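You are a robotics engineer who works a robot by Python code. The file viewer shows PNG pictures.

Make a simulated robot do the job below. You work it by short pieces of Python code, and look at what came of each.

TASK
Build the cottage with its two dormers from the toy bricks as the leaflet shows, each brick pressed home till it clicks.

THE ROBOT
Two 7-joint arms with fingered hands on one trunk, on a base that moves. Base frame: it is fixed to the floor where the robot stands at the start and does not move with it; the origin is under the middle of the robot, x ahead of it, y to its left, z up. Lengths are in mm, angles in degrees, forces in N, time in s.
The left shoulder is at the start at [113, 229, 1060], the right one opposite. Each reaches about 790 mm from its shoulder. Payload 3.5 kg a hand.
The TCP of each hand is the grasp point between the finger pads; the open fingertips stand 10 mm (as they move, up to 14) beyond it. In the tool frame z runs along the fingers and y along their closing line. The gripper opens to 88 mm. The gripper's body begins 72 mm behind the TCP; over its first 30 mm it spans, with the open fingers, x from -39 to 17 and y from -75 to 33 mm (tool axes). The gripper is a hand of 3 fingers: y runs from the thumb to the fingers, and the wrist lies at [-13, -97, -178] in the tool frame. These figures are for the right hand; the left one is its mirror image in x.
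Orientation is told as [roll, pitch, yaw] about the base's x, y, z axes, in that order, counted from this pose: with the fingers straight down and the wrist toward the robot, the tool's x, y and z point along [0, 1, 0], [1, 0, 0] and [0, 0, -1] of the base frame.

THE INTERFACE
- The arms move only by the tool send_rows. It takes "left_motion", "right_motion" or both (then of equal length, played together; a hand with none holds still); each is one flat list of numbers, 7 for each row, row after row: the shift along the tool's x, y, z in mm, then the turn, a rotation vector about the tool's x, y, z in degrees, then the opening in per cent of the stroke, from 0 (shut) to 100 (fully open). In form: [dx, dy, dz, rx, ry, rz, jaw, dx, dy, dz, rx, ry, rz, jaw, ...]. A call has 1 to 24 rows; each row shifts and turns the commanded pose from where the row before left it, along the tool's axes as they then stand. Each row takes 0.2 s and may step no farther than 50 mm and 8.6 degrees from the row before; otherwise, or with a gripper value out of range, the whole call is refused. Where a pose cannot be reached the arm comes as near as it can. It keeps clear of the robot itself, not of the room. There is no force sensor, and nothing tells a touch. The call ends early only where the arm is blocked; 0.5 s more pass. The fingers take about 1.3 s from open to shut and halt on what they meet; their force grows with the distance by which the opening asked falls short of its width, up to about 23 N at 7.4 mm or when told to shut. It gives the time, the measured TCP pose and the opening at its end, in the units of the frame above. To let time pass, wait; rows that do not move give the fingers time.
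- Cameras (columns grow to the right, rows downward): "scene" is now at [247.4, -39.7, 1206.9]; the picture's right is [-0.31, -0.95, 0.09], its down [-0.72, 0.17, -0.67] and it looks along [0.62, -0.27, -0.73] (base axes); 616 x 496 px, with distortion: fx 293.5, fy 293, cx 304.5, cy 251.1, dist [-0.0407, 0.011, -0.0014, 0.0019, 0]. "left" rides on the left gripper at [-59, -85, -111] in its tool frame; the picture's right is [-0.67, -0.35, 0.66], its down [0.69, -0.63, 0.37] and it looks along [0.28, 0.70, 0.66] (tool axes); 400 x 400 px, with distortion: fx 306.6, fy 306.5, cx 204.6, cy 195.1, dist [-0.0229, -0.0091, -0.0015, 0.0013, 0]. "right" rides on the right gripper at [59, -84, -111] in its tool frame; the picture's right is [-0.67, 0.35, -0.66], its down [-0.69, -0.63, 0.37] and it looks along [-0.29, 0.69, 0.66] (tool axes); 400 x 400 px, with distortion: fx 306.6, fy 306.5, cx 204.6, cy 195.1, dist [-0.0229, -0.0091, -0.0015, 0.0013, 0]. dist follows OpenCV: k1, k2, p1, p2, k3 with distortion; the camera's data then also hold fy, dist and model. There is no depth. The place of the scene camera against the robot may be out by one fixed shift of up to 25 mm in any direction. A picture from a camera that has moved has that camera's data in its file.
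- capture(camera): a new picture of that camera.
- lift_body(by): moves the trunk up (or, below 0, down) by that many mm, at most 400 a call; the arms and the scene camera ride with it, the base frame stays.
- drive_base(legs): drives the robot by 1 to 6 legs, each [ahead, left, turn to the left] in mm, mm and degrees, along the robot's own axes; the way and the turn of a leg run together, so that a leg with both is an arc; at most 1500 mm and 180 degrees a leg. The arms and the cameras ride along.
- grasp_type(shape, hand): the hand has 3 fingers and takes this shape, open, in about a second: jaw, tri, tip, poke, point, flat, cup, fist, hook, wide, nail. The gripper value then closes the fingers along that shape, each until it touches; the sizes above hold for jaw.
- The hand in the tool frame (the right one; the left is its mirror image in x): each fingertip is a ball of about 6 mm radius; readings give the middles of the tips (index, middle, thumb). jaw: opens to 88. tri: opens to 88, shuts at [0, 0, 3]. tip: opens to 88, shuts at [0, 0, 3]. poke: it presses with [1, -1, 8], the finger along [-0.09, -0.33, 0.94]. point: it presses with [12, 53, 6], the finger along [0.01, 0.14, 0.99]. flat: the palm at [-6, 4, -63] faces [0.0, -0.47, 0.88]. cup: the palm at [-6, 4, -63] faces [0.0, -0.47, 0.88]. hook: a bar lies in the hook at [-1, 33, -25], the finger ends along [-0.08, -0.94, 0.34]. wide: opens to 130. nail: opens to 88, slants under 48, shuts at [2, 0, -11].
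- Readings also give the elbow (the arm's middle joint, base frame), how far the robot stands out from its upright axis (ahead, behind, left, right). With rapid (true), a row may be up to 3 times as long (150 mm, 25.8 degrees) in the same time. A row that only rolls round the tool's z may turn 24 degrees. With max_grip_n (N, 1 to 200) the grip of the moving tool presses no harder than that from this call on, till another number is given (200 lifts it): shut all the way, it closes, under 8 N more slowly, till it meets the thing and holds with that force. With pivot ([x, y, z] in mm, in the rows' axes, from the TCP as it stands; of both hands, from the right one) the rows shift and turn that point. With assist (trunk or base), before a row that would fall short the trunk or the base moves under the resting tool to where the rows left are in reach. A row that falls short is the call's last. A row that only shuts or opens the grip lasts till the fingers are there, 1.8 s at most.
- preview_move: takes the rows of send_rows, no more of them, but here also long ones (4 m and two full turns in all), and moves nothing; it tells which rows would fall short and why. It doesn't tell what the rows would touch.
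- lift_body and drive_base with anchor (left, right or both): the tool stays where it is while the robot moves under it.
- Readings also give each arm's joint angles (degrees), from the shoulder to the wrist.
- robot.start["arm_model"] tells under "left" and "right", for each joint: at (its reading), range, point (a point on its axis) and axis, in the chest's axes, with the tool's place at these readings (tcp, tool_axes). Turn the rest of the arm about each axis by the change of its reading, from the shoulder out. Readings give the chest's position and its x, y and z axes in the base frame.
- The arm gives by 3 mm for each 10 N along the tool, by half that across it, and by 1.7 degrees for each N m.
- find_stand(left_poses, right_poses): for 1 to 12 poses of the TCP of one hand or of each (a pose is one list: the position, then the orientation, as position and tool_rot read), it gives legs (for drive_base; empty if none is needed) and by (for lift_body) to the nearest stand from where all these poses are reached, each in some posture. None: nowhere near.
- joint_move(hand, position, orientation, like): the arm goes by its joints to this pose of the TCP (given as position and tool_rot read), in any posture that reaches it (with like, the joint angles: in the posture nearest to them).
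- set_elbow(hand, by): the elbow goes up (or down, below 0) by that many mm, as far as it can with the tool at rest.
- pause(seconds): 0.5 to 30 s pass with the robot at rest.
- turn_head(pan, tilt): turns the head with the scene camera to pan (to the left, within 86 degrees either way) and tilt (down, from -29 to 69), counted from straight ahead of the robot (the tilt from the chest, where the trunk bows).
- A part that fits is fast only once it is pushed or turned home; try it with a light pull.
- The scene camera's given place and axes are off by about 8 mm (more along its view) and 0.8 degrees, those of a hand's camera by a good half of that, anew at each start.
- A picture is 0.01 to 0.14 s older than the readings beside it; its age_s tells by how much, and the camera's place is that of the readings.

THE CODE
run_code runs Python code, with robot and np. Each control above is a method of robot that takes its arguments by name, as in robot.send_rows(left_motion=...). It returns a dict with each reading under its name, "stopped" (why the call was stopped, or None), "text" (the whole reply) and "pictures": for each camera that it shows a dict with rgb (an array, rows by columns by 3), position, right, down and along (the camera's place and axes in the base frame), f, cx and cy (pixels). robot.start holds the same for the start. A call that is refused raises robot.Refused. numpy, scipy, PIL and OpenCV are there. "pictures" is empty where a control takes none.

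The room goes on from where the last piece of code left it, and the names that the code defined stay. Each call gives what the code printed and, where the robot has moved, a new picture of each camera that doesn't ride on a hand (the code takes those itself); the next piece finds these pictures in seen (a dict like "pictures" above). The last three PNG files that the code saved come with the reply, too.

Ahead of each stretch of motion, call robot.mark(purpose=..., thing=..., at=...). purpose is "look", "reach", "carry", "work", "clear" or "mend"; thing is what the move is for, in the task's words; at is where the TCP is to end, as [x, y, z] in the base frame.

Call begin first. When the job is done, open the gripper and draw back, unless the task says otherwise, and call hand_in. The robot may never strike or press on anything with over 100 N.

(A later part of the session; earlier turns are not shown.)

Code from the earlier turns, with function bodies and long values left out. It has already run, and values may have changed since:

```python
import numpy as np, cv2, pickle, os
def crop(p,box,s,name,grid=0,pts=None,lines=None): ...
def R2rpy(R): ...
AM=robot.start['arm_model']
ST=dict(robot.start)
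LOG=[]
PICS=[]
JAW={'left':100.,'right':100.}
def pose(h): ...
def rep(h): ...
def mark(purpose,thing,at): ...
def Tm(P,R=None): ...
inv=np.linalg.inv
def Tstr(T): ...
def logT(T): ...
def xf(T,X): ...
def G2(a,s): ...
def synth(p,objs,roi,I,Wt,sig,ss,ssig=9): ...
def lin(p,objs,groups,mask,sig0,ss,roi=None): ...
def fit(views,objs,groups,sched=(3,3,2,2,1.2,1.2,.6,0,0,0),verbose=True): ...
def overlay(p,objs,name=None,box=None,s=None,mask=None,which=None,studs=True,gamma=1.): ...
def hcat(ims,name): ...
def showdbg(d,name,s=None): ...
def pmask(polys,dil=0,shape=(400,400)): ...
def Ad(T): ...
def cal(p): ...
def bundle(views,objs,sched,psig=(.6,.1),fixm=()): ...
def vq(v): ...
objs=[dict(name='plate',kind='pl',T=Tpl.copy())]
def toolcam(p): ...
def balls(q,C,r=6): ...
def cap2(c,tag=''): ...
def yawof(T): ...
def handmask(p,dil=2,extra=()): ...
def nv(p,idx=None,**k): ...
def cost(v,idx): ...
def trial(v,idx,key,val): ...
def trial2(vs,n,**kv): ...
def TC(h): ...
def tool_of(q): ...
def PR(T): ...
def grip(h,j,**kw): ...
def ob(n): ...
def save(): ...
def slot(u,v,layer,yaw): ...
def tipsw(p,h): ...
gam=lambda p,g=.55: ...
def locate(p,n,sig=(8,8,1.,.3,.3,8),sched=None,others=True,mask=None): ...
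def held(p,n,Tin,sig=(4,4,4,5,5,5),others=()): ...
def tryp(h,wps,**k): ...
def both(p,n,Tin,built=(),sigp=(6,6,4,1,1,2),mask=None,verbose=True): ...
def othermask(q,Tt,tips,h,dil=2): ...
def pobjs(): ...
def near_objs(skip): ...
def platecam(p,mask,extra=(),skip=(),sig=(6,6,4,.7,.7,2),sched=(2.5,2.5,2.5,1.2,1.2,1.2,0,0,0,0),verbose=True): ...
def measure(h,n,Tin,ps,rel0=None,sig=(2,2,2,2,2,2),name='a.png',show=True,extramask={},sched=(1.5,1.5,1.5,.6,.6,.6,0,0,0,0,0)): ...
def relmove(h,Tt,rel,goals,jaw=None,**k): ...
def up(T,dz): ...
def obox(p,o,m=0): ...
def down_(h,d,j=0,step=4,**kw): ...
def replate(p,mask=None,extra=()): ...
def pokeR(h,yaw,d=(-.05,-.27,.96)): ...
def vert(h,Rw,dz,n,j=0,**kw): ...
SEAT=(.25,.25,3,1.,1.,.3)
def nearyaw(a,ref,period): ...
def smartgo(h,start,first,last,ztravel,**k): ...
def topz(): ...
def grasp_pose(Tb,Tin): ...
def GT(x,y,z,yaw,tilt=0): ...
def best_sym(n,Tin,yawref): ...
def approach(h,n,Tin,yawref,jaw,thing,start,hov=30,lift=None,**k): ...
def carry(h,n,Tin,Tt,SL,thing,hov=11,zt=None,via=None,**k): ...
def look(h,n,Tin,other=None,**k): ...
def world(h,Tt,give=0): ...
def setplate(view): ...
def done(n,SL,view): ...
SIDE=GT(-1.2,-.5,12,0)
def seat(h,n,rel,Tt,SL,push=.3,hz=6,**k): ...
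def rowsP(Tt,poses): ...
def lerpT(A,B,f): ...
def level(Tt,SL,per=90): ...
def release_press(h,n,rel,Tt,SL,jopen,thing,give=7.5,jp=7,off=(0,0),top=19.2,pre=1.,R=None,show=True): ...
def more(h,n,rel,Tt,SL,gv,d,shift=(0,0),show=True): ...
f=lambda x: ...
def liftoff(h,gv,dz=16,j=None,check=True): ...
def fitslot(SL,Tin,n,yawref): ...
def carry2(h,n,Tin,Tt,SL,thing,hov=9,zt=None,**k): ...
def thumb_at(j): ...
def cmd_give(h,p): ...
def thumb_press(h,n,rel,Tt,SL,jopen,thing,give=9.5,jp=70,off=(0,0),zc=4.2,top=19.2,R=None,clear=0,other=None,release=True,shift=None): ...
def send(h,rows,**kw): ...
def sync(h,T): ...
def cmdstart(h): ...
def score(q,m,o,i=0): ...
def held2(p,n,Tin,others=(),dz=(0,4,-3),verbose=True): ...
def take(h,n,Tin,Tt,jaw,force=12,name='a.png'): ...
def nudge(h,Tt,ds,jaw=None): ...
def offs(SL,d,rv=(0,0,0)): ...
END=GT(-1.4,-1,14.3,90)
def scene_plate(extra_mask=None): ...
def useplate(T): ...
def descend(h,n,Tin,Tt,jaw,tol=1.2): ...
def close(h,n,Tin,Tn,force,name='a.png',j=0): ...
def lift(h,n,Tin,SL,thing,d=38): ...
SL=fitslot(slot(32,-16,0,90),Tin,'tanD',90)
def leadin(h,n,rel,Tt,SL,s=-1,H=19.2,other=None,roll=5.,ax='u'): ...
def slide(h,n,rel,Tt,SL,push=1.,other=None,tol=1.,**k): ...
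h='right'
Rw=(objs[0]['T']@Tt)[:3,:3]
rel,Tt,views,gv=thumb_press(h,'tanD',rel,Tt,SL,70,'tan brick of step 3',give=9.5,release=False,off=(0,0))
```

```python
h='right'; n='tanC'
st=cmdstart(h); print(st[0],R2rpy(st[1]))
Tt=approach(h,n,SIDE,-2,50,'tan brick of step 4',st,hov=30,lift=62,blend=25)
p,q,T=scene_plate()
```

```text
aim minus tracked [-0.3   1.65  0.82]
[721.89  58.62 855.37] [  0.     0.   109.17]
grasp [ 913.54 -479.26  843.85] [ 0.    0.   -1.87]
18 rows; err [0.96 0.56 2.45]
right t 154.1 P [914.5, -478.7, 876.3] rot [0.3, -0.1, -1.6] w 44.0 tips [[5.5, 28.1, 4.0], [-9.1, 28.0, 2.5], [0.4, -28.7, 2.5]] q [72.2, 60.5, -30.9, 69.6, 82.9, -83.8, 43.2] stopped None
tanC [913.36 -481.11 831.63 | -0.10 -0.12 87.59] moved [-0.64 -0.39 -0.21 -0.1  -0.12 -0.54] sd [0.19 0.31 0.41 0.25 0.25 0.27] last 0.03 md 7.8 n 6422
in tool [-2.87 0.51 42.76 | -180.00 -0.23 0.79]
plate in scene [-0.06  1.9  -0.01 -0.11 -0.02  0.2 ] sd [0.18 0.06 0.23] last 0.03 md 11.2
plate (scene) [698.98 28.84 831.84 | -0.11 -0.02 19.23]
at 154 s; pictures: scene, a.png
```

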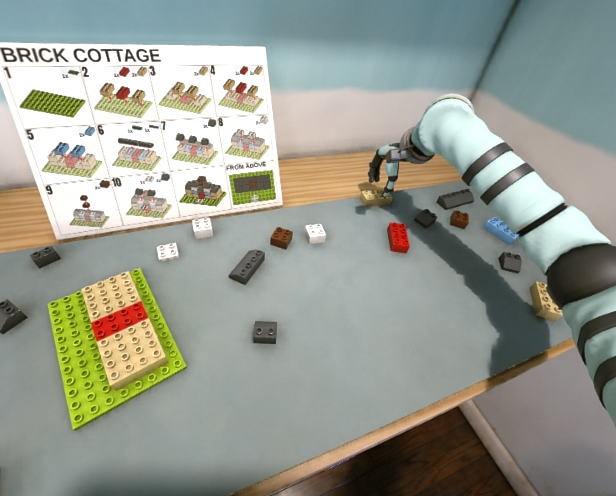

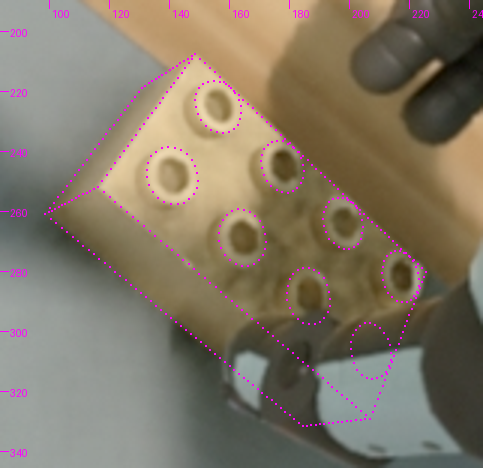

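```python
useplate(T)
Tt,Tn=descend(h,n,SIDE,Tt,50)
Tt,Tn=close(h,n,SIDE,Tn,6)
```

```text
right t 155.3 P [914.9, -480.9, 844.5] rot [-0.2, 0.1, -2.5] w 44.0 tips [[5.5, 28.1, 4.0], [-9.1, 28.0, 2.5], [0.4, -28.7, 2.5]] q [69.5, 59.3, -31.7, 69.1, 79.6, -80.2, 43.0] stopped None
in hand [0.35 1.04 11.43 | 179.13 0.66 -0.53] md 6.6 world [915.48 -480.94 831.68 | -0.75 -0.39 87.98]
right t 156.6 P [916.3, -480.6, 846.9] rot [-0.1, 0.0, -2.6] w 19.1 tips [[5.5, 13.1, 3.6], [-8.2, 14.5, 3.8], [-0.3, -23.1, 3.3]] q [69.8, 59.2, -31.6, 68.9, 79.7, -80.3, 42.9] stopped None
in hand [-0.23 -3.65 15.49 | 179.02 0.86 -3.08] md 6.9 world [910.35 -480.87 831.01 | -0.91 -0.69 90.49]
tips apart 36.9
at 157 s; pictures: scene, a.png
```

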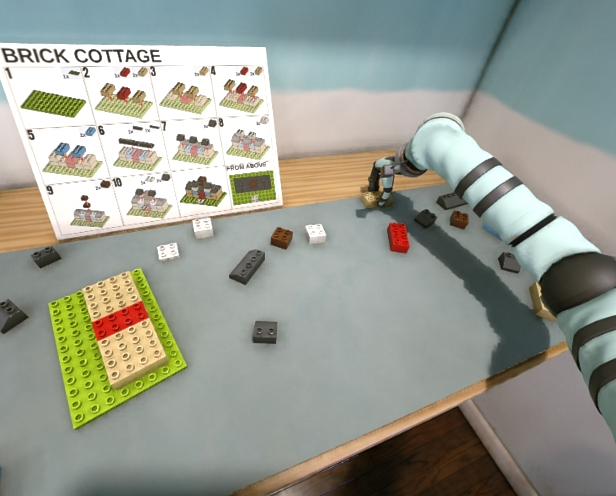

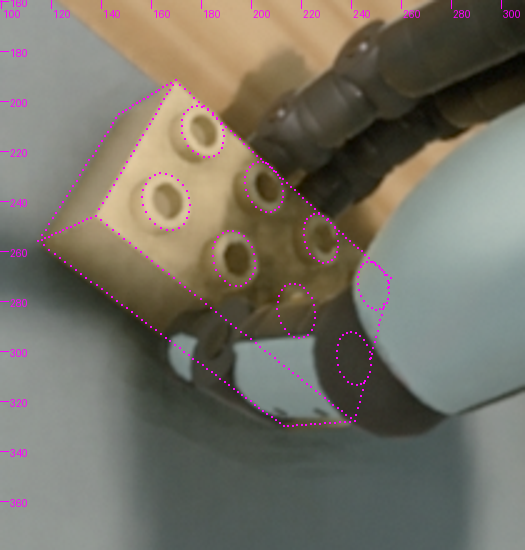

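```python
SL=fitslot(slot(64,-16,1,90),Tn,n,0); print(Tstr(SL))
Tt,Tn=lift(h,n,Tn,SL,'tan brick of step 4')
```

```text
[64.00 -16.00 25.60 | 0.00 0.00 90.00]
right t 158.1 P [914.5, -482.3, 882.7] rot [-0.2, 0.2, -2.6] w 20.3 tips [[5.4, 12.3, 2.6], [-9.1, 12.4, 3.1], [0.1, -20.8, 1.8]] q [73.2, 60.6, -31.0, 69.0, 83.0, -85.3, 44.1] stopped None
in hand [-0.23 -5.03 15.28 | -179.01 0.08 -0.49] md 8.2 world [909.08 -481.47 866.79 | 1.12 0.16 87.88]
tips apart 33.2
at 158 s; pictures: scene, b.png
```

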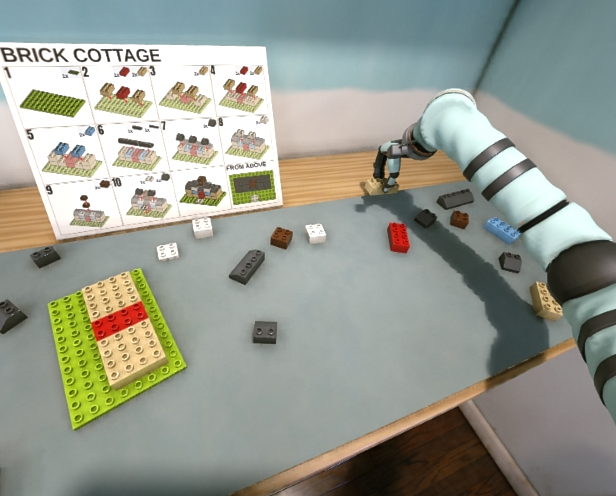

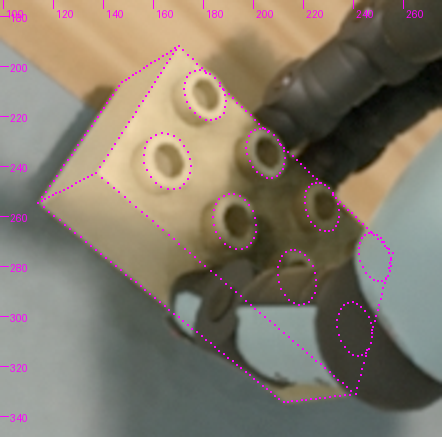

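```python
Tin=Tn
carry2(h,n,Tin,Tt,SL,'tan brick of step 4',hov=13)
rel,Tt,views=look(h,n,Tin,sig=(3,3,3,3,3,3)); print('off',logT(inv(SL)@rel))
```

```text
goal [769.11  36.58 872.82] [-0.07 -0.99 18.74]
15 rows; err [ 0.99  0.42 -0.12]
right t 162.0 P [770.1, 37.0, 885.7] rot [-0.1, -1.5, 18.6] w 20.3 tips [[5.4, 12.3, 2.6], [-9.1, 12.4, 3.1], [0.1, -20.8, 1.8]] q [96.9, 13.0, -56.3, 81.0, 74.7, -105.6, 94.3] stopped None
plate in right [-0.1  -0.07  0.4   0.33 -0.17  0.17] sd [0.08 0.07 0.18] last 0.01 md 7.6
plate in left [-1.17  1.46 -0.39 -0.07  0.08  0.01] sd [0.05 0.17 0.12] last 0.04 md 12.0
tanC [66.17 -15.42 37.62 | 0.26 0.18 90.06] moved [ 0.19  0.37  0.79  0.61 -0.22  0.27] sd [0.09 0.14 0.17 0.33 0.23 0.16] last 0.04 md 7.1 n 947
in hand [-0.05 -5.38 14.48 | -178.40 0.31 -0.75]
tool [71.20 -15.31 52.23 | 178.66 0.47 89.30]
off [ 0.58 -2.17 12.02  0.26  0.18  0.06]
at 162 s; pictures: scene, a.png
```

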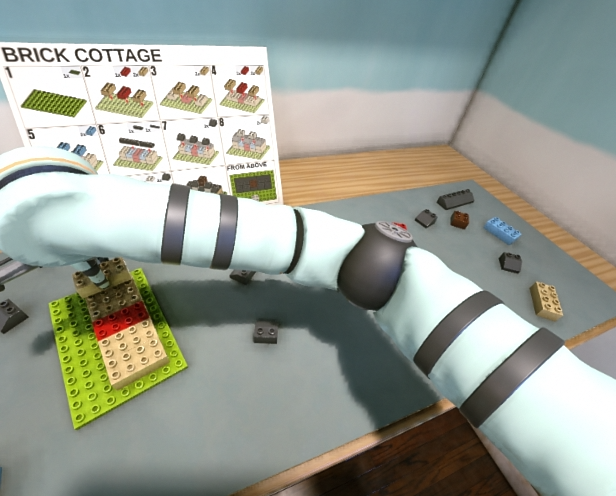

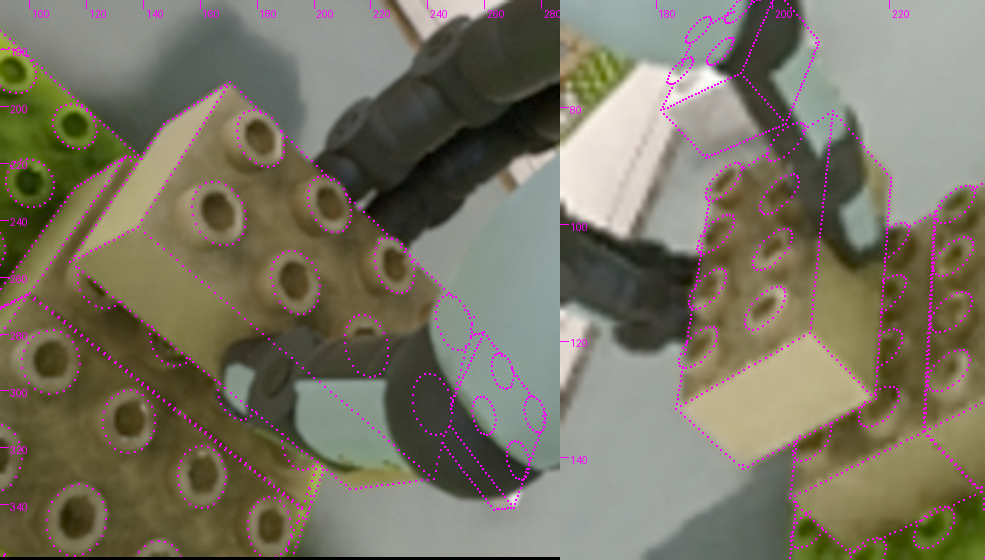

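```python
setplate(views[0])
rel,Tt,views=seat(h,n,rel,Tt,SL,push=1.,hz=7,rel0=up(SL,3),sig=(1.5,1.5,5,3,2,1.5)); print('off',logT(inv(SL)@rel))
```

```text
plate [698.90 28.74 832.25 | 0.33 -0.17 19.40]
right t 163.3 P [767.1, 35.8, 875.6] rot [-0.1, -1.7, 18.7] w 20.3 tips [[5.4, 12.3, 2.6], [-8.5, 13.5, 3.5], [-0.8, -20.9, 2.7]] q [95.6, 13.2, -57.0, 82.2, 73.5, -105.1, 94.8] stopped None
plate in right [-1.4   1.59  1.59  0.5  -0.11 -0.01] sd [0.07 0.05 0.15] last 0.03 md 7.4
plate in left [ 0.8  -0.76 -0.2  -0.09 -0.04 -0.29] sd [0.05 0.18 0.13] last 0.03 md 10.2
tanC [62.30 -15.77 29.44 | -0.52 -0.61 91.71] moved [ 0.27  1.69  0.84 -0.5  -0.61  1.71] sd [0.11 0.16 0.17 0.34 0.22 0.17] last 0.01 md 6.2 n 911
in hand [-0.17 -5.24 13.75 | -179.02 1.30 -2.34]
tool [67.17 -15.50 43.32 | 178.48 0.63 89.33]
off [ 0.23  1.7   3.84 -0.51 -0.62  1.7 ]
at 163 s; pictures: scene, a.png
```

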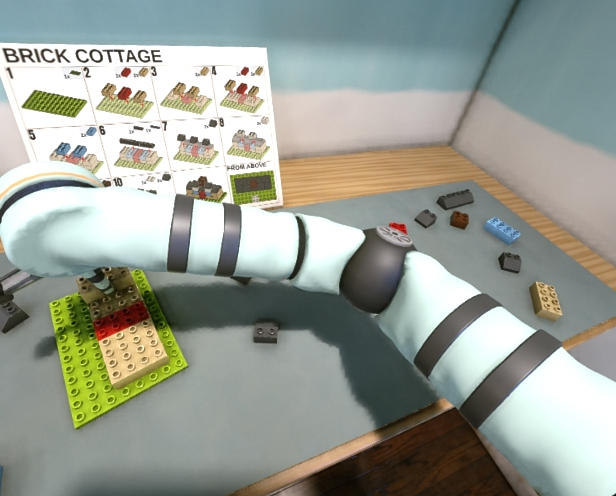

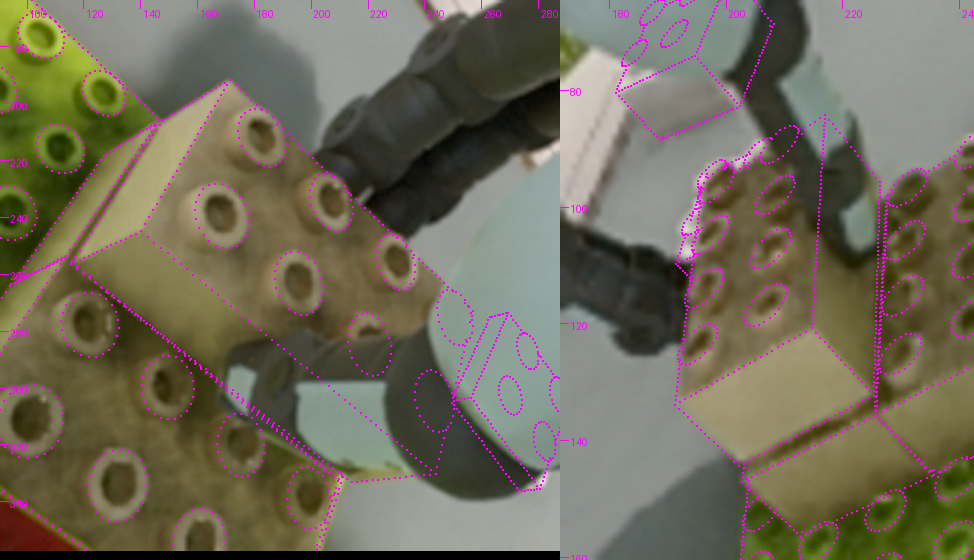

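```python
def retry(h,n,rel,Tt,SL,give,push=1.,clear=.6,gain=1.,**k):
    """brick rests on the studs: unload, correct x,y,yaw, go down again"""
    Tin=inv(Tt)@rel; z=rel[2,3]-SL[2,3]; A=up(rel,-give); G=lerpT(rel,up(SL,z),gain)
    goals=[up(lerpT(rel,G,.3),clear*.5),up(G,clear),up(G,-z*.5+push*.5),up(G,-z+push)]
    send(h,rowsP(A@inv(Tin),[(g@inv(Tin),JAW[h]) for g in goals])); rep(h)
    rel,Tt,views=look(h,n,Tin,rel0=up(SL,3),sig=(1.5,1.5,5,3,2,1.5),**k); print('off',logT(inv(SL)@rel)); return rel,Tt,views
rel,Tt,views=retry(h,n,rel,Tt,SL,2.1,gain=.9)
```

```text
right t 164.3 P [768.8, 36.0, 876.2] rot [-0.6, -1.3, 17.3] w 18.3 tips [[5.4, 12.3, 2.6], [-8.5, 13.5, 3.5], [0.2, -21.3, 3.3]] q [96.1, 12.6, -57.2, 81.0, 74.0, -106.3, 96.1] stopped None
plate in right [-1.5   2.44  0.62  0.37 -0.04 -0.32] sd [0.07 0.06 0.16] last 0.02 md 7.4
plate in left [ 0.31 -1.05 -0.24 -0.11 -0.04 -0.45] sd [0.05 0.17 0.13] last 0.01 md 10.2
tanC [64.48 -15.84 28.55 | -0.51 -0.75 90.58] moved [ 0.16 -0.48 -0.05 -0.51 -0.75  0.58] sd [0.12 0.17 0.19 0.36 0.24 0.17] last 0.03 md 6.3 n 855
in hand [-0.03 -5.16 13.98 | -179.43 1.66 -2.36]
tool [69.37 -15.76 42.62 | 178.88 0.86 88.19]
off [ 0.16 -0.48  2.95 -0.51 -0.75  0.58]
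at 164 s; pictures: scene, a.png
```

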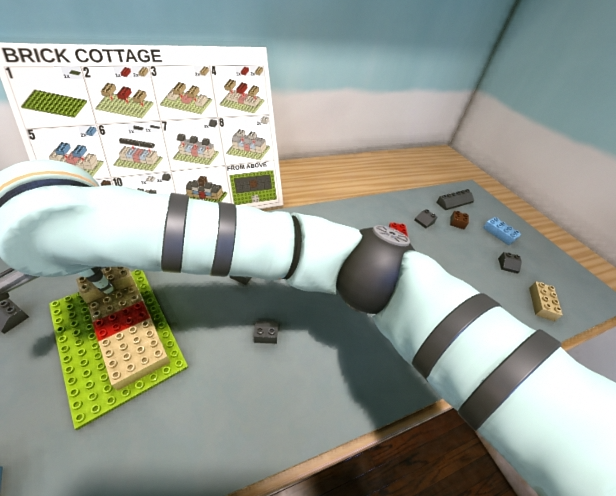

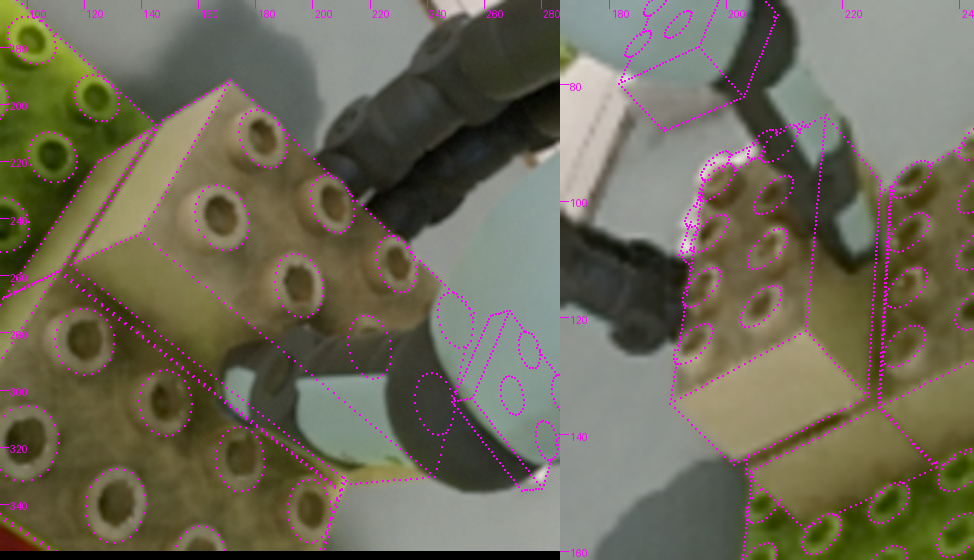

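```python
setplate(views[0]); sync(h,objs[0]['T']@Tt)
rel,Tt,views,gv=thumb_press(h,n,rel,Tt,SL,50,'tan brick of step 4',give=9.5)
```

```text
plate [696.63 30.52 832.46 | 0.36 -0.03 19.09]
right t 168.2 P [796.0, 48.0, 888.7] rot [0.2, 2.0, 19.3] w 63.4 tips [[6.1, 35.7, 4.3], [-10.2, 35.9, 4.0], [-3.3, -40.9, 1.9]] q [99.7, 8.5, -53.9, 66.1, 75.6, -100.0, 83.1] stopped None
plate in right [-1.23 -1.47 -0.14  0.72 -0.09  0.13] sd [0.1  0.1  0.33] last 0.02 md 8.2
plate in left [ 2.85 -2.08 -0.58 -0.14 -0.05  0.07] sd [0.05 0.16 0.11] last 0.03 md 11.6
tanC [63.90 -15.96 27.64 | -6.27 0.01 89.89] moved [ 0.06  0.05  1.23 -6.27  0.02 -0.03] sd [0.12 0.08 0.18 0.27 0.25 0.12] last 0.04 md 9.0 n 1397
in hand [-2.80 -33.69 28.46 | 171.35 0.44 0.19]
tool [98.74 -12.90 54.66 | -177.62 0.44 90.10]
height above home 2.04, give 12.8 thumb [-0.27  6.2  28.88]
at 168 s; pictures: scene, a.png
```

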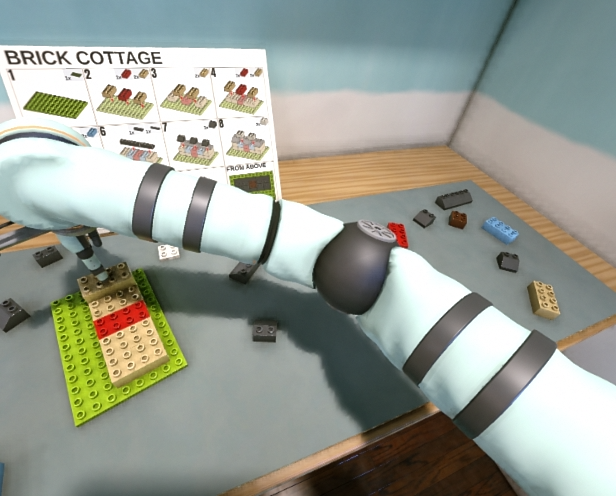

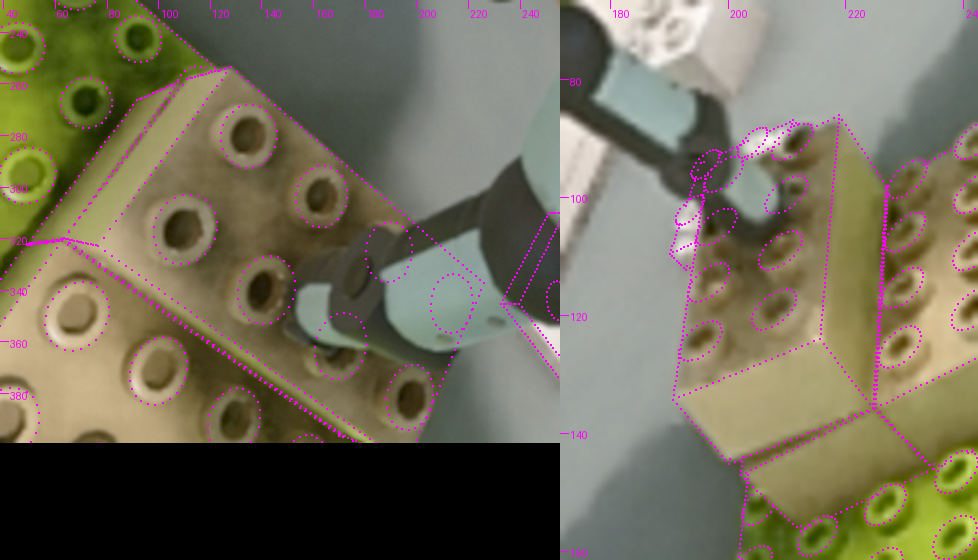

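```python
mark('work','tan brick of step 4',xf(objs[0]['T'],[103,-16,50]))
sync(h,objs[0]['T']@Tt); print(cmd_give(h,PICS[views[0][0]['id']]))
nudge(h,Tt,[(0,0,7),(0,0,6),(1.5,-.5,4)])
rel,Tt,views=look(h,n,inv(Tt)@rel,rel0=rel,sig=(1,1,3,5,2,1)); print('off',logT(inv(SL)@rel),'thumb',xf(Tt,ST[h+'_fingertips'][2]))
```

```text
[-6.45  2.05 12.86]
right t 169.3 P [799.6, 46.4, 892.1] rot [0.4, 0.3, 19.0] w 53.3 tips [[6.1, 35.7, 4.3], [-10.2, 35.9, 4.0], [4.8, -26.3, 2.5]] q [99.4, 9.6, -53.9, 68.8, 74.3, -100.3, 84.8] stopped None
plate in right [ 1.15  2.14 -0.08  0.55 -0.11  0.67] sd [0.15 0.16 0.46] last 0.01 md 12.2
plate in left [12.86 -5.42 -7.21  0.54 -0.71  0.61] sd [0.14 0.48 0.34] last 0.20 md 18.9
tanC [63.25 -15.93 26.30 | -4.99 0.52 89.69] moved [ 0.02  0.77 -1.27  1.28  0.53 -0.15] sd [0.22 0.28 0.35 0.76 0.45 0.24] last 0.01 md 15.2 n 1526
in hand [4.42 -38.27 33.05 | 174.74 -0.42 -0.51]
tool [101.61 -20.83 59.18 | -179.73 0.11 89.19]
off [ 0.07  0.75  0.7  -4.98  0.54 -0.28] thumb [ 75.37 -15.67  56.79]
at 170 s; pictures: scene, a.png
```

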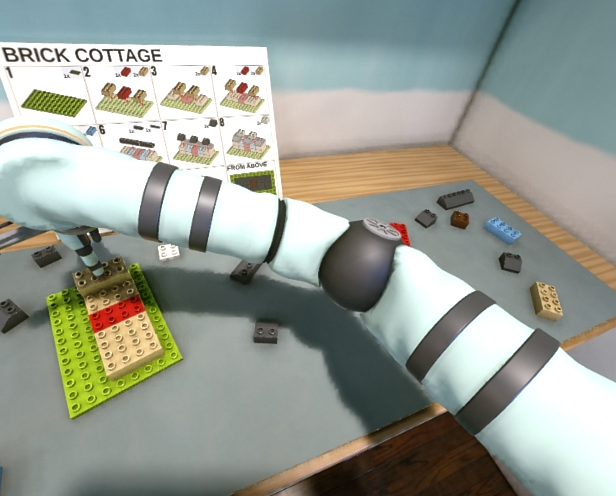

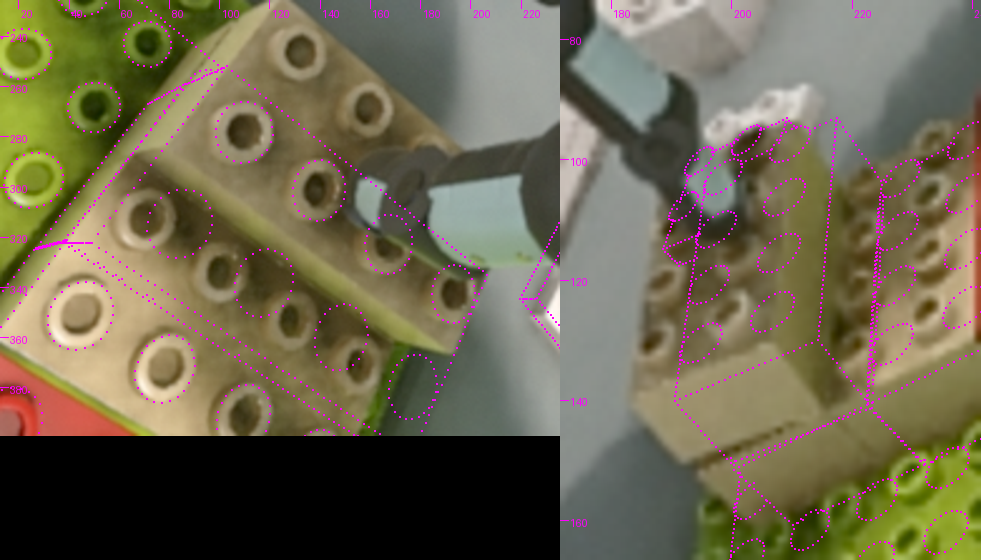

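```python
useplate(objs[0]['T']@Tm([16,0,0]))
rel0=offs(SL,[0,0,2],(0,-6,0))
rel,Tt,views=look(h,n,inv(Tt)@rel,rel0=rel0,sig=(1,1,3,5,2,1)); print('off',logT(inv(SL)@rel),'thumb',xf(Tt,ST[h+'_fingertips'][2])); rep(h)
setplate(views[0]); print(LOG[-1][2]['text'])
```

```text
plate in right [-2.44 -0.38  1.08  0.31 -0.19  0.28] sd [0.09 0.09 0.26] last 0.01 md 8.4
plate in left [-0.22  0.71  0.76 -0.1  -0.16  0.12] sd [0.06 0.18 0.13] last 0.04 md 10.8
tanC [64.60 -16.11 27.64 | -8.07 0.28 89.84] moved [-0.1  -0.59 -0.04 -2.07  0.29 -0.13] sd [0.13 0.1  0.17 0.31 0.24 0.13] last 0.02 md 9.0 n 1417
in hand [1.46 -24.26 31.01 | 171.55 -0.36 -0.38]
tool [89.05 -17.85 58.49 | -179.61 -0.08 89.45]
off [-0.11 -0.6   2.04 -8.07  0.29 -0.14] thumb [ 62.78 -12.79  56.17]
right t 169.3 P [799.6, 46.4, 892.1] rot [0.4, 0.3, 19.0] w 53.3 tips [[6.1, 35.7, 4.3], [-10.2, 35.9, 4.0], [4.8, -26.3, 2.5]] q [99.4, 9.6, -53.9, 68.8, 74.3, -100.3, 84.8] stopped None
plate [709.57 34.52 832.93 | 0.31 -0.19 19.36]
clock: 169.3
left_position: [627.8, 212.9, 942.0]
left_tool_rot: [-5.2, -5.1, -42.9]
left_gripper_width: 87.6
left_shape: jaw
left_fingertips: [[-4.9, 48.6, 1.9], [8.8, 49.8, 2.2], [0.0, -50.0, 1.0]]
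left_joint angles: [79.0, 124.2, -64.4, 128.0, 148.0, -47.6, -17.4]
left_elbow: [295.3, 404.7, 1157.5]
right_position: [799.6, 46.4, 892.1]
right_tool_rot: [0.4, 0.3, 19.0]
right_gripper_width: 53.3
right_shape: jaw
right_fingertips: [[6.1, 35.7, 4.3], [-10.2, 35.9, 4.0], [4.8, -26.3, 2.5]]
right_joint angles: [99.4, 9.6, -53.9, 68.8, 74.3, -100.3, 84.8]
right_elbow: [609.8, -261.9, 1003.3]
right joints allow a turn about the tool's z of: [40.0, -80.0]
trunk travel left (down, up): [-125.0, 329.0]
robot x, y, heading: [203.1, -107.3, -0.1]
stands out: [658.0, 262.0, 587.0, 306.0]
chest position: [262.3, -104.2, 1037.9]
chest axes: [[0.9586, -0.0003, -0.2846], [-0.0002, 1.0, -0.0018], [0.2846, 0.0017, 0.9586]]
head pan, tilt: [-18.6, 31.8]
at 170 s; pictures: a.png
```

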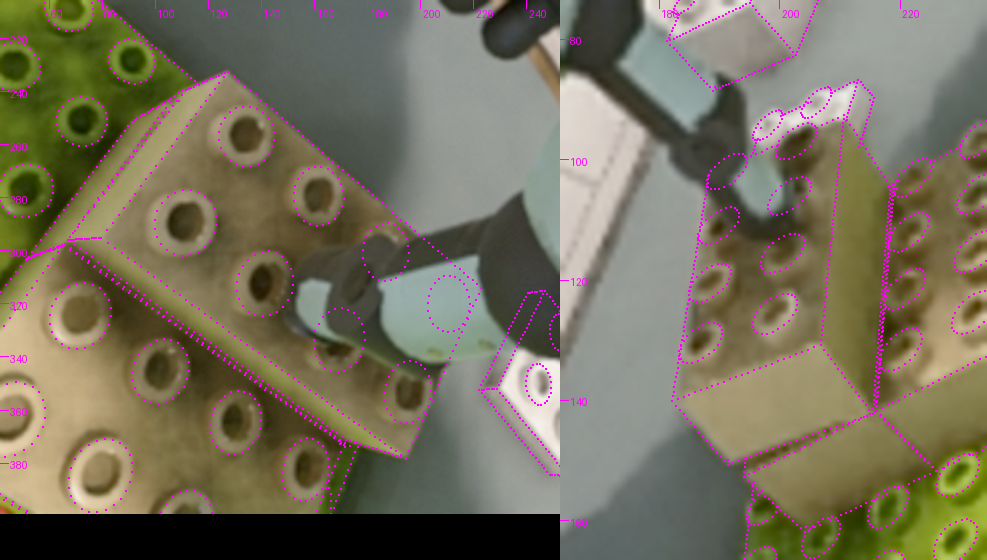

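```python
mark('mend','tan brick of step 4',xf(objs[0]['T'],[103.5,-16,50]))
Rt=Tt[:3,:3].T
send(h,[list(Rt@[0,0,5.])+[0,0,0,70]]); rep(h)
send(h,[list(Rt@np.array(d))+[0,0,0,70] for d in ([7.,1,.8],[7.,.8,-.8])],max_grip_n=200); rep(h)
rel,Tt,views=look(h,n,inv(Tt)@rel,rel0=rel,sig=(1,1,3,5,2,1)); print('off',logT(inv(SL)@rel),'thumb',xf(Tt,ST[h+'_fingertips'][2])); setplate(views[0])
```

```text
right t 170.6 P [800.2, 45.5, 894.9] rot [0.4, 0.0, 19.0] w 61.7 tips [[6.1, 35.7, 4.3], [-10.2, 35.9, 4.0], [-0.9, -37.9, 2.0]] q [99.6, 9.9, -53.8, 69.4, 74.4, -100.6, 85.1] stopped None
right t 171.3 P [814.1, 51.5, 894.0] rot [0.4, 0.1, 19.0] w 61.2 tips [[6.1, 35.7, 4.3], [-10.2, 35.9, 4.0], [-0.9, -37.9, 2.0]] q [100.9, 8.0, -53.4, 63.5, 73.2, -97.4, 81.1] stopped None
plate in right [ 0.36  0.11 -0.81  0.82 -0.24 -0.14] sd [0.14 0.14 0.46] last 0.03 md 7.6
plate in left [ 2.29  1.03  0.75 -0.12 -0.17 -0.19] sd [0.06 0.17 0.12] last 0.02 md 10.6
tanC [64.88 -16.47 27.58 | -8.33 1.23 89.76] moved [-0.36 -0.28 -0.11 -0.26  0.95  0.06] sd [0.12 0.1  0.16 0.29 0.24 0.11] last 0.03 md 10.4 n 1536
in hand [1.06 -38.26 34.27 | 171.29 -0.87 -0.13]
tool [103.36 -17.57 61.60 | -179.62 0.36 89.63]
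off [-0.47 -0.88  1.98 -8.33  1.24 -0.15] thumb [ 65.45 -18.24  59.86]
plate [709.88 34.74 831.04 | 0.82 -0.24 19.21]
at 171 s; pictures: scene, a.png
```

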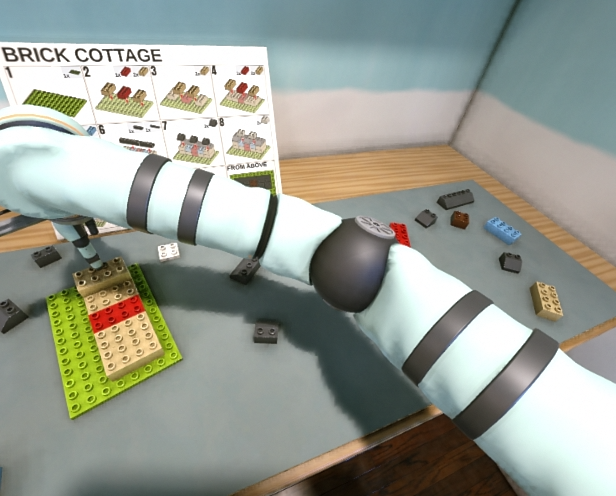

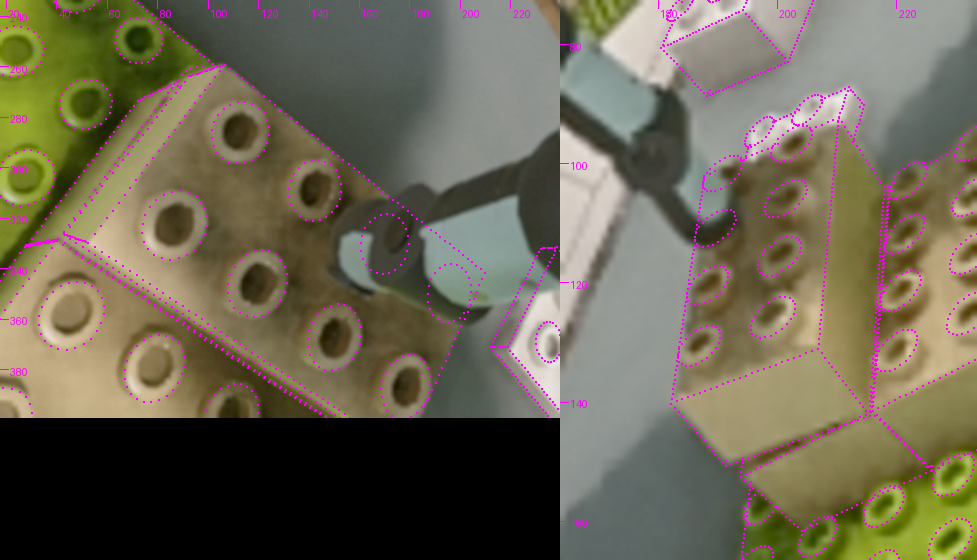

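```python
def press(h,n,rel,Tt,SL,thing,give=8.5,off=(0,0),zc=4.2,top=19.2,other=None,lift=None,**k):
    """off in plate axes. thumb hovers: line up, then press"""
    th=xf(Tt,ST[h+'_fingertips'][2]); C=SL[:3,3]+[off[0],off[1],top+zc]; d=C-th; mark('work',thing,xf(objs[0]['T'],Tt[:3,3]+d))
    tot=-d[2]+give; kk=int(np.ceil(tot/4.2)); zs=tot*np.sin(np.pi/2*np.arange(1,kk+1)/kk)**1.5
    ds=[(d[0],d[1],0)] if np.hypot(*d[:2])>2.5 else []; ds+=[(0,0,-x) for x in np.diff(np.r_[0,zs])]
    if np.hypot(*d[:2])<=2.5: ds[0]=(d[0],d[1],ds[0][2])
    nudge(h,Tt,ds); z0=Tt[2,3]-tot
    rel,Tt,views=look(h,n,inv(Tt)@rel,other=other,rel0=up(SL,.8),sig=SEAT,**k); gv=Tt[2,3]-z0
    print('off',logT(inv(SL)@rel),'give %.1f'%gv,'thumb',xf(Tt,ST[h+'_fingertips'][2])-SL[:3,3]); return rel,Tt,views,gv
sync(h,objs[0]['T']@Tt)
rel,Tt,views,gv=press(h,n,rel,Tt,SL,'tan brick of step 4',off=(1.2,0))
```

```text
right t 172.5 P [810.6, 54.9, 886.1] rot [0.6, 1.3, 19.0] w 61.4 tips [[6.1, 35.7, 4.3], [-10.2, 35.9, 4.0], [-1.0, -36.6, 1.5]] q [100.5, 6.7, -53.4, 61.1, 73.2, -96.3, 79.7] stopped None
plate in right [-0.62 -0.33 -0.71  0.71 -0.19  0.16] sd [0.11 0.11 0.37] last 0.02 md 8.0
plate in left [ 1.32 -0.67  0.73 -0.14 -0.07 -0.  ] sd [0.06 0.17 0.12] last 0.01 md 10.4
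tanC [63.90 -15.99 27.89 | -6.10 0.53 89.84] moved [ 0.01  0.07  1.5  -6.1   0.54 -0.09] sd [0.11 0.08 0.16 0.25 0.21 0.11] last 0.02 md 9.9 n 1411
in hand [-1.48 -36.90 26.66 | 172.34 -0.41 -0.21]
tool [101.53 -14.71 53.54 | -178.44 0.13 89.61]
off [ 0.01  0.1   2.29 -6.1   0.54 -0.14] give 11.3 thumb [ 0.89  0.54 27.44]
at 173 s; pictures: scene, a.png
```

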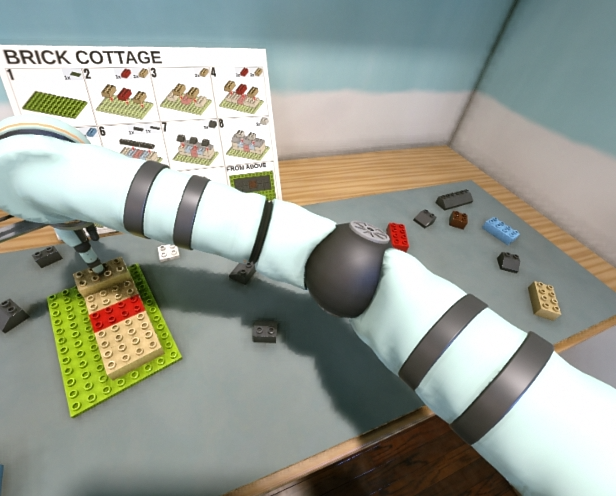

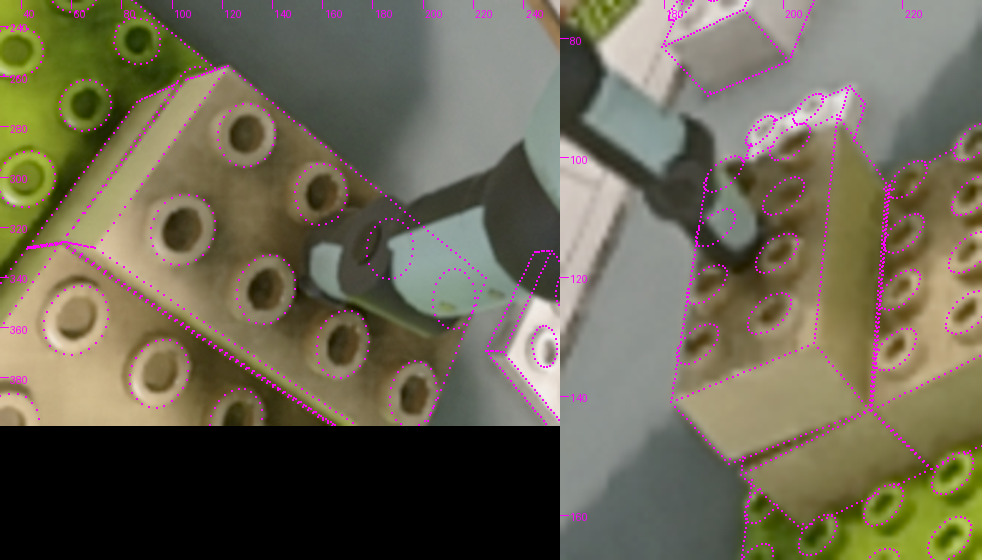

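```python
mark('mend','tan brick of step 4',xf(objs[0]['T'],[105,-16,51]))
z0=Tt[2,3]-gv+3.5
nudge(h,Tt,[(1.5,0,2),(2,0,1.5)])
rel,Tt,views=look(h,n,inv(Tt)@rel,rel0=offs(SL,[0,0,1.5],(0,-3,0)),sig=(1,1,3,5,2,1)); gv=Tt[2,3]-z0; print('off',logT(inv(SL)@rel),'give',gv,'thumb',xf(Tt,ST[h+'_fingertips'][2])-SL[:3,3]); setplate(views[0])
```

```text
right t 173.4 P [814.6, 54.1, 886.4] rot [0.4, 1.3, 19.2] w 63.7 tips [[6.1, 35.7, 4.3], [-10.2, 35.9, 4.0], [-1.5, -40.9, 2.3]] q [100.7, 6.6, -53.3, 60.5, 72.9, -96.0, 79.1] stopped None
plate in right [-1.18 -0.26  0.04  0.64 -0.22  0.11] sd [0.12 0.11 0.4 ] last 0.03 md 8.3
plate in left [ 1.13 -0.71  0.86 -0.16 -0.09 -0.02] sd [0.06 0.17 0.12] last 0.03 md 10.5
tanC [64.58 -16.39 27.51 | -7.67 0.87 89.85] moved [-0.39 -0.62  0.36 -4.67  0.86 -0.06] sd [0.12 0.1  0.16 0.29 0.23 0.13] last 0.03 md 9.8 n 1382
in hand [-0.98 -39.20 26.18 | 170.84 -0.71 -0.17]
tool [104.45 -15.58 52.66 | -178.51 0.16 89.66]
off [-0.39 -0.58  1.91 -7.67  0.87 -0.1 ] give 6.914942143559607 thumb [-0.5  -0.84 25.83]
plate [708.85 34.08 831.89 | 0.64 -0.23 19.32]
at 173 s; pictures: scene, a.png
```

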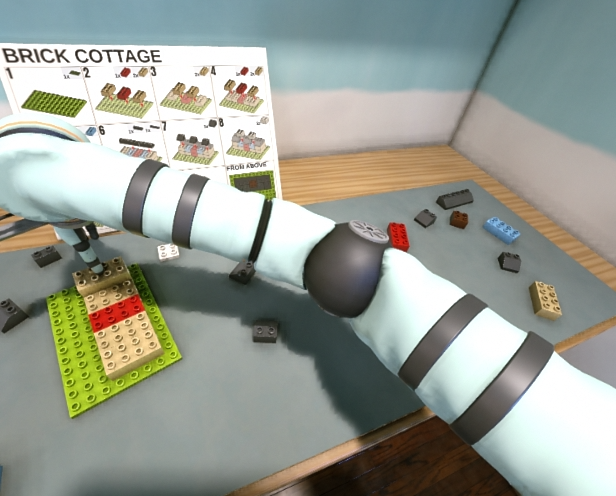

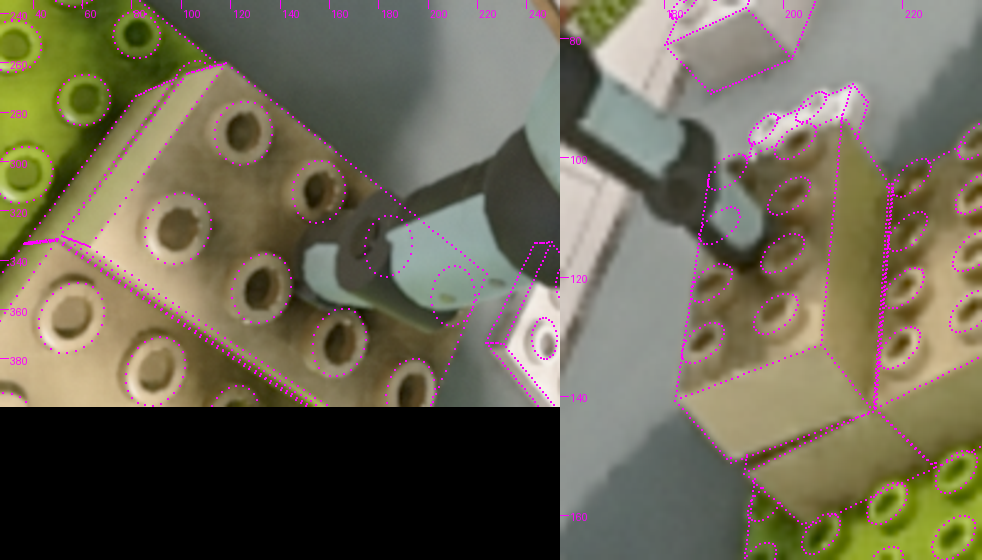

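```python
mark('mend','tan brick of step 4',xf(objs[0]['T'],[108,-24,54]))
nudge(h,Tt,[(-1.5,0,4.5),(-1.5,0,4.5),(0,0,5),(3.5,-4,1.5),(3.5,-4,-.5)])
rel,Tt,views=look(h,n,inv(Tt)@rel,rel0=rel,sig=(1,1,3,5,2,1)); print('off',logT(inv(SL)@rel),'thumb',xf(Tt,ST[h+'_fingertips'][2])); setplate(views[0])
```

```text
right t 175.0 P [822.2, 49.7, 893.8] rot [0.3, -0.1, 18.8] w 61.1 tips [[6.1, 35.7, 4.3], [-10.2, 35.9, 4.0], [-0.1, -36.4, 2.4]] q [101.0, 7.7, -52.8, 61.5, 72.5, -96.1, 79.0] stopped None
plate in right [-0.58  3.3   1.65  0.32 -0.13  1.28] sd [0.32 0.3  1.26] last 0.30 md 11.7
plate in left [ 9.5   2.92  0.88 -0.22 -0.03  0.77] sd [0.06 0.17 0.12] last 0.02 md 11.1
tanC [64.55 -16.34 26.88 | -3.70 -1.27 90.04] moved [ 0.04  0.06 -0.64  3.96 -2.14 -0.  ] sd [0.18 0.3  0.22 0.79 0.37 0.27] last 0.04 md 12.8 n 1583
in hand [10.11 -46.49 33.41 | 176.21 1.21 -1.64]
tool [110.79 -27.78 60.21 | -179.91 -0.06 88.40]
off [-0.34 -0.55  1.28 -3.7  -1.27 -0.  ] thumb [ 74.4  -26.86  57.86]
plate [706.90 36.76 833.45 | 0.31 -0.13 20.60]
at 175 s; pictures: scene, a.png
```

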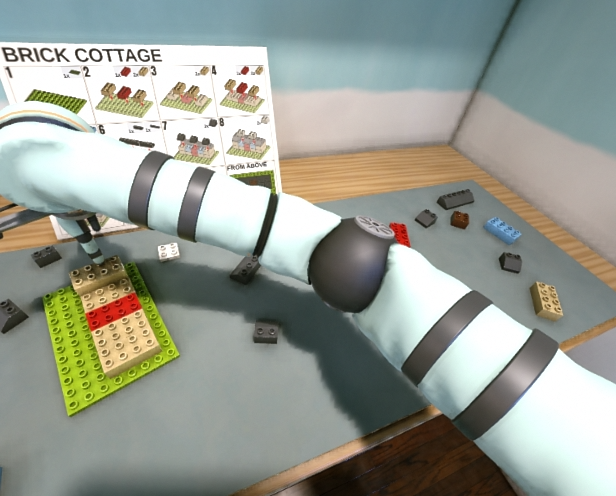

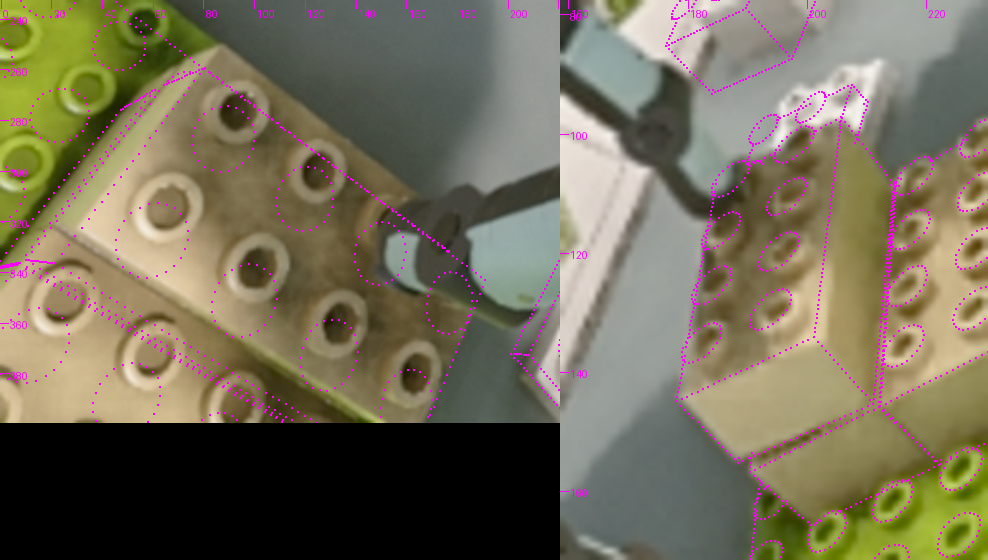

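```python
setplate(views[1])
rel0=offs(SL,[.5,0,2],(0,-7.7,0))
rel,Tt,views=look(h,n,inv(Tt)@rel,rel0=rel0,sig=(1,1,3,5,2,1)); print('off',logT(inv(SL)@rel),'thumb',xf(Tt,ST[h+'_fingertips'][2])); setplate(views[0])
p,q,T=scene_plate()
```

```text
plate [716.75 40.09 832.65 | -0.22 -0.02 20.09]
plate in right [-3.79  0.24  0.69  0.57  0.01  0.05] sd [0.13 0.14 0.44] last 0.03 md 8.7
plate in left [ 0.    0.02  0.8  -0.2  -0.02  0.01] sd [0.06 0.17 0.12] last 0.02 md 10.5
tanC [64.83 -16.35 27.20 | -8.24 0.73 90.05] moved [-0.35 -0.27 -0.44 -0.54  0.71  0.15] sd [0.12 0.1  0.17 0.3  0.25 0.12] last 0.03 md 11.8 n 1558
in hand [9.57 -39.88 34.31 | 171.82 -0.53 -1.19]
tool [104.47 -26.60 61.58 | 179.94 0.20 88.86]
off [-0.35 -0.83  1.6  -8.24  0.72  0.1 ] thumb [ 68.08 -25.98  59.15]
plate [712.89 38.95 832.47 | 0.57 0.01 20.14]
plate in scene [ 2.36 -0.52 -0.16 -0.01 -0.03 -0.06] sd [0.23 0.08 0.28] last 0.01 md 12.3
plate (scene) [715.29 39.26 831.68 | -0.01 -0.03 20.08]
at 175 s; pictures: a.png
```

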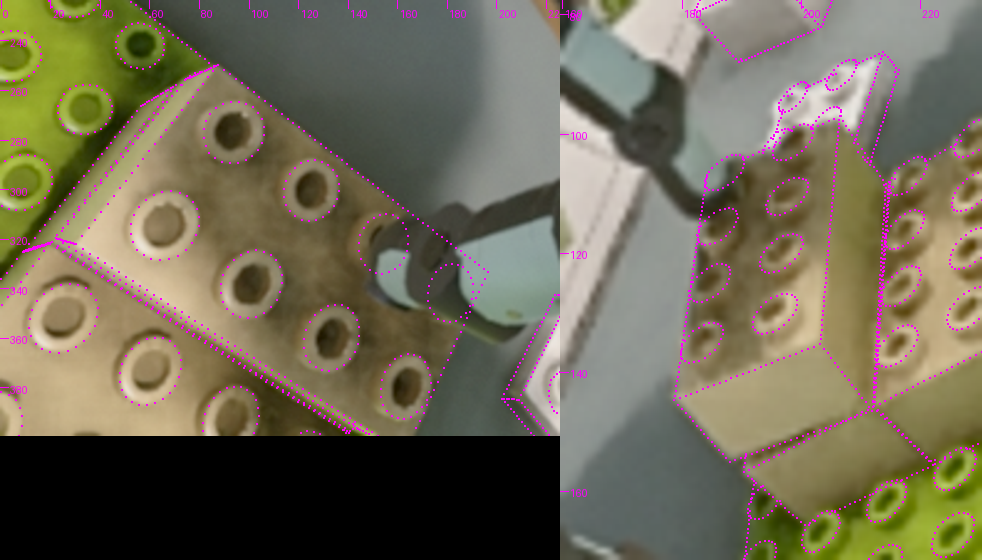

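```python
sync(h,objs[0]['T']@Tt)
rel,Tt,views,gv=press(h,n,rel,Tt,SL,'tan brick of step 4',off=(5.6,-8.6),zc=7.0,give=7.5)
setplate(views[0])
```

```text
right t 176.2 P [823.2, 51.1, 887.1] rot [0.5, 0.7, 19.0] w 62.0 tips [[6.1, 35.7, 4.3], [-10.2, 35.9, 4.0], [-1.7, -35.9, 2.9]] q [100.8, 6.7, -52.8, 59.1, 72.2, -94.7, 77.5] stopped None
plate in right [ 0.2   0.4   0.23  0.52 -0.04  0.01] sd [0.13 0.15 0.41] last 0.02 md 8.6
plate in left [ 3.3   0.92  0.91 -0.05 -0.04 -0.15] sd [0.06 0.17 0.12] last 0.03 md 10.4
tanC [64.29 -16.04 25.90 | -0.27 -0.50 90.05] moved [-0.04 -0.29 -0.5  -0.27 -0.5   0.05] sd [0.11 0.08 0.15 0.23 0.21 0.11] last 0.03 md 10.3 n 1442
in hand [8.29 -41.08 28.84 | 178.90 0.45 -1.23]
tool [105.60 -25.18 54.14 | -179.16 -0.03 88.83]
off [-0.04 -0.29  0.3  -0.27 -0.5   0.05] give 7.4 thumb [  5.64 -10.15  26.16]
plate [712.94 39.38 832.09 | 0.52 -0.04 20.15]
at 176 s; pictures: scene, a.png
```

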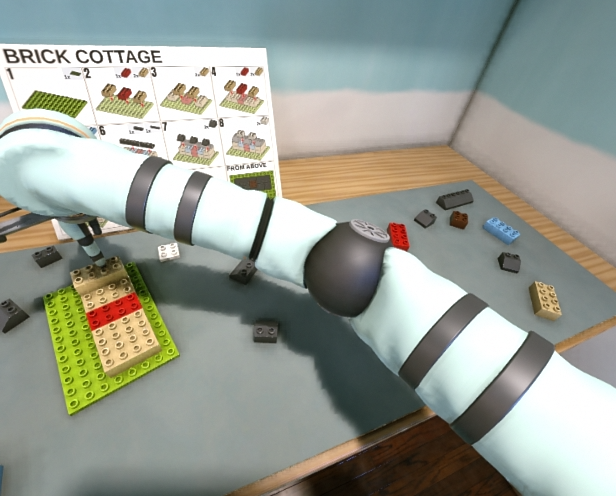

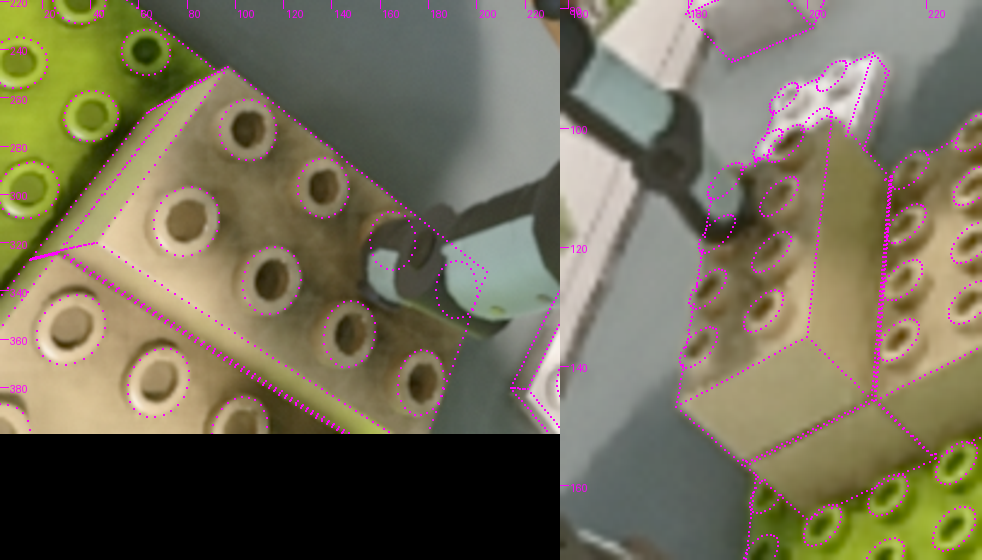

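```python
ql=PICS[views[1][0]['id']]; qs=cap2('scene')
hcat([crop(gam(ql,.7),(165,90,265,170),8,None),crop(gam(qs,.7),(60,240,160,330),7,None)],'a.png')
```

```text
at 176 s; pictures: a.png
```

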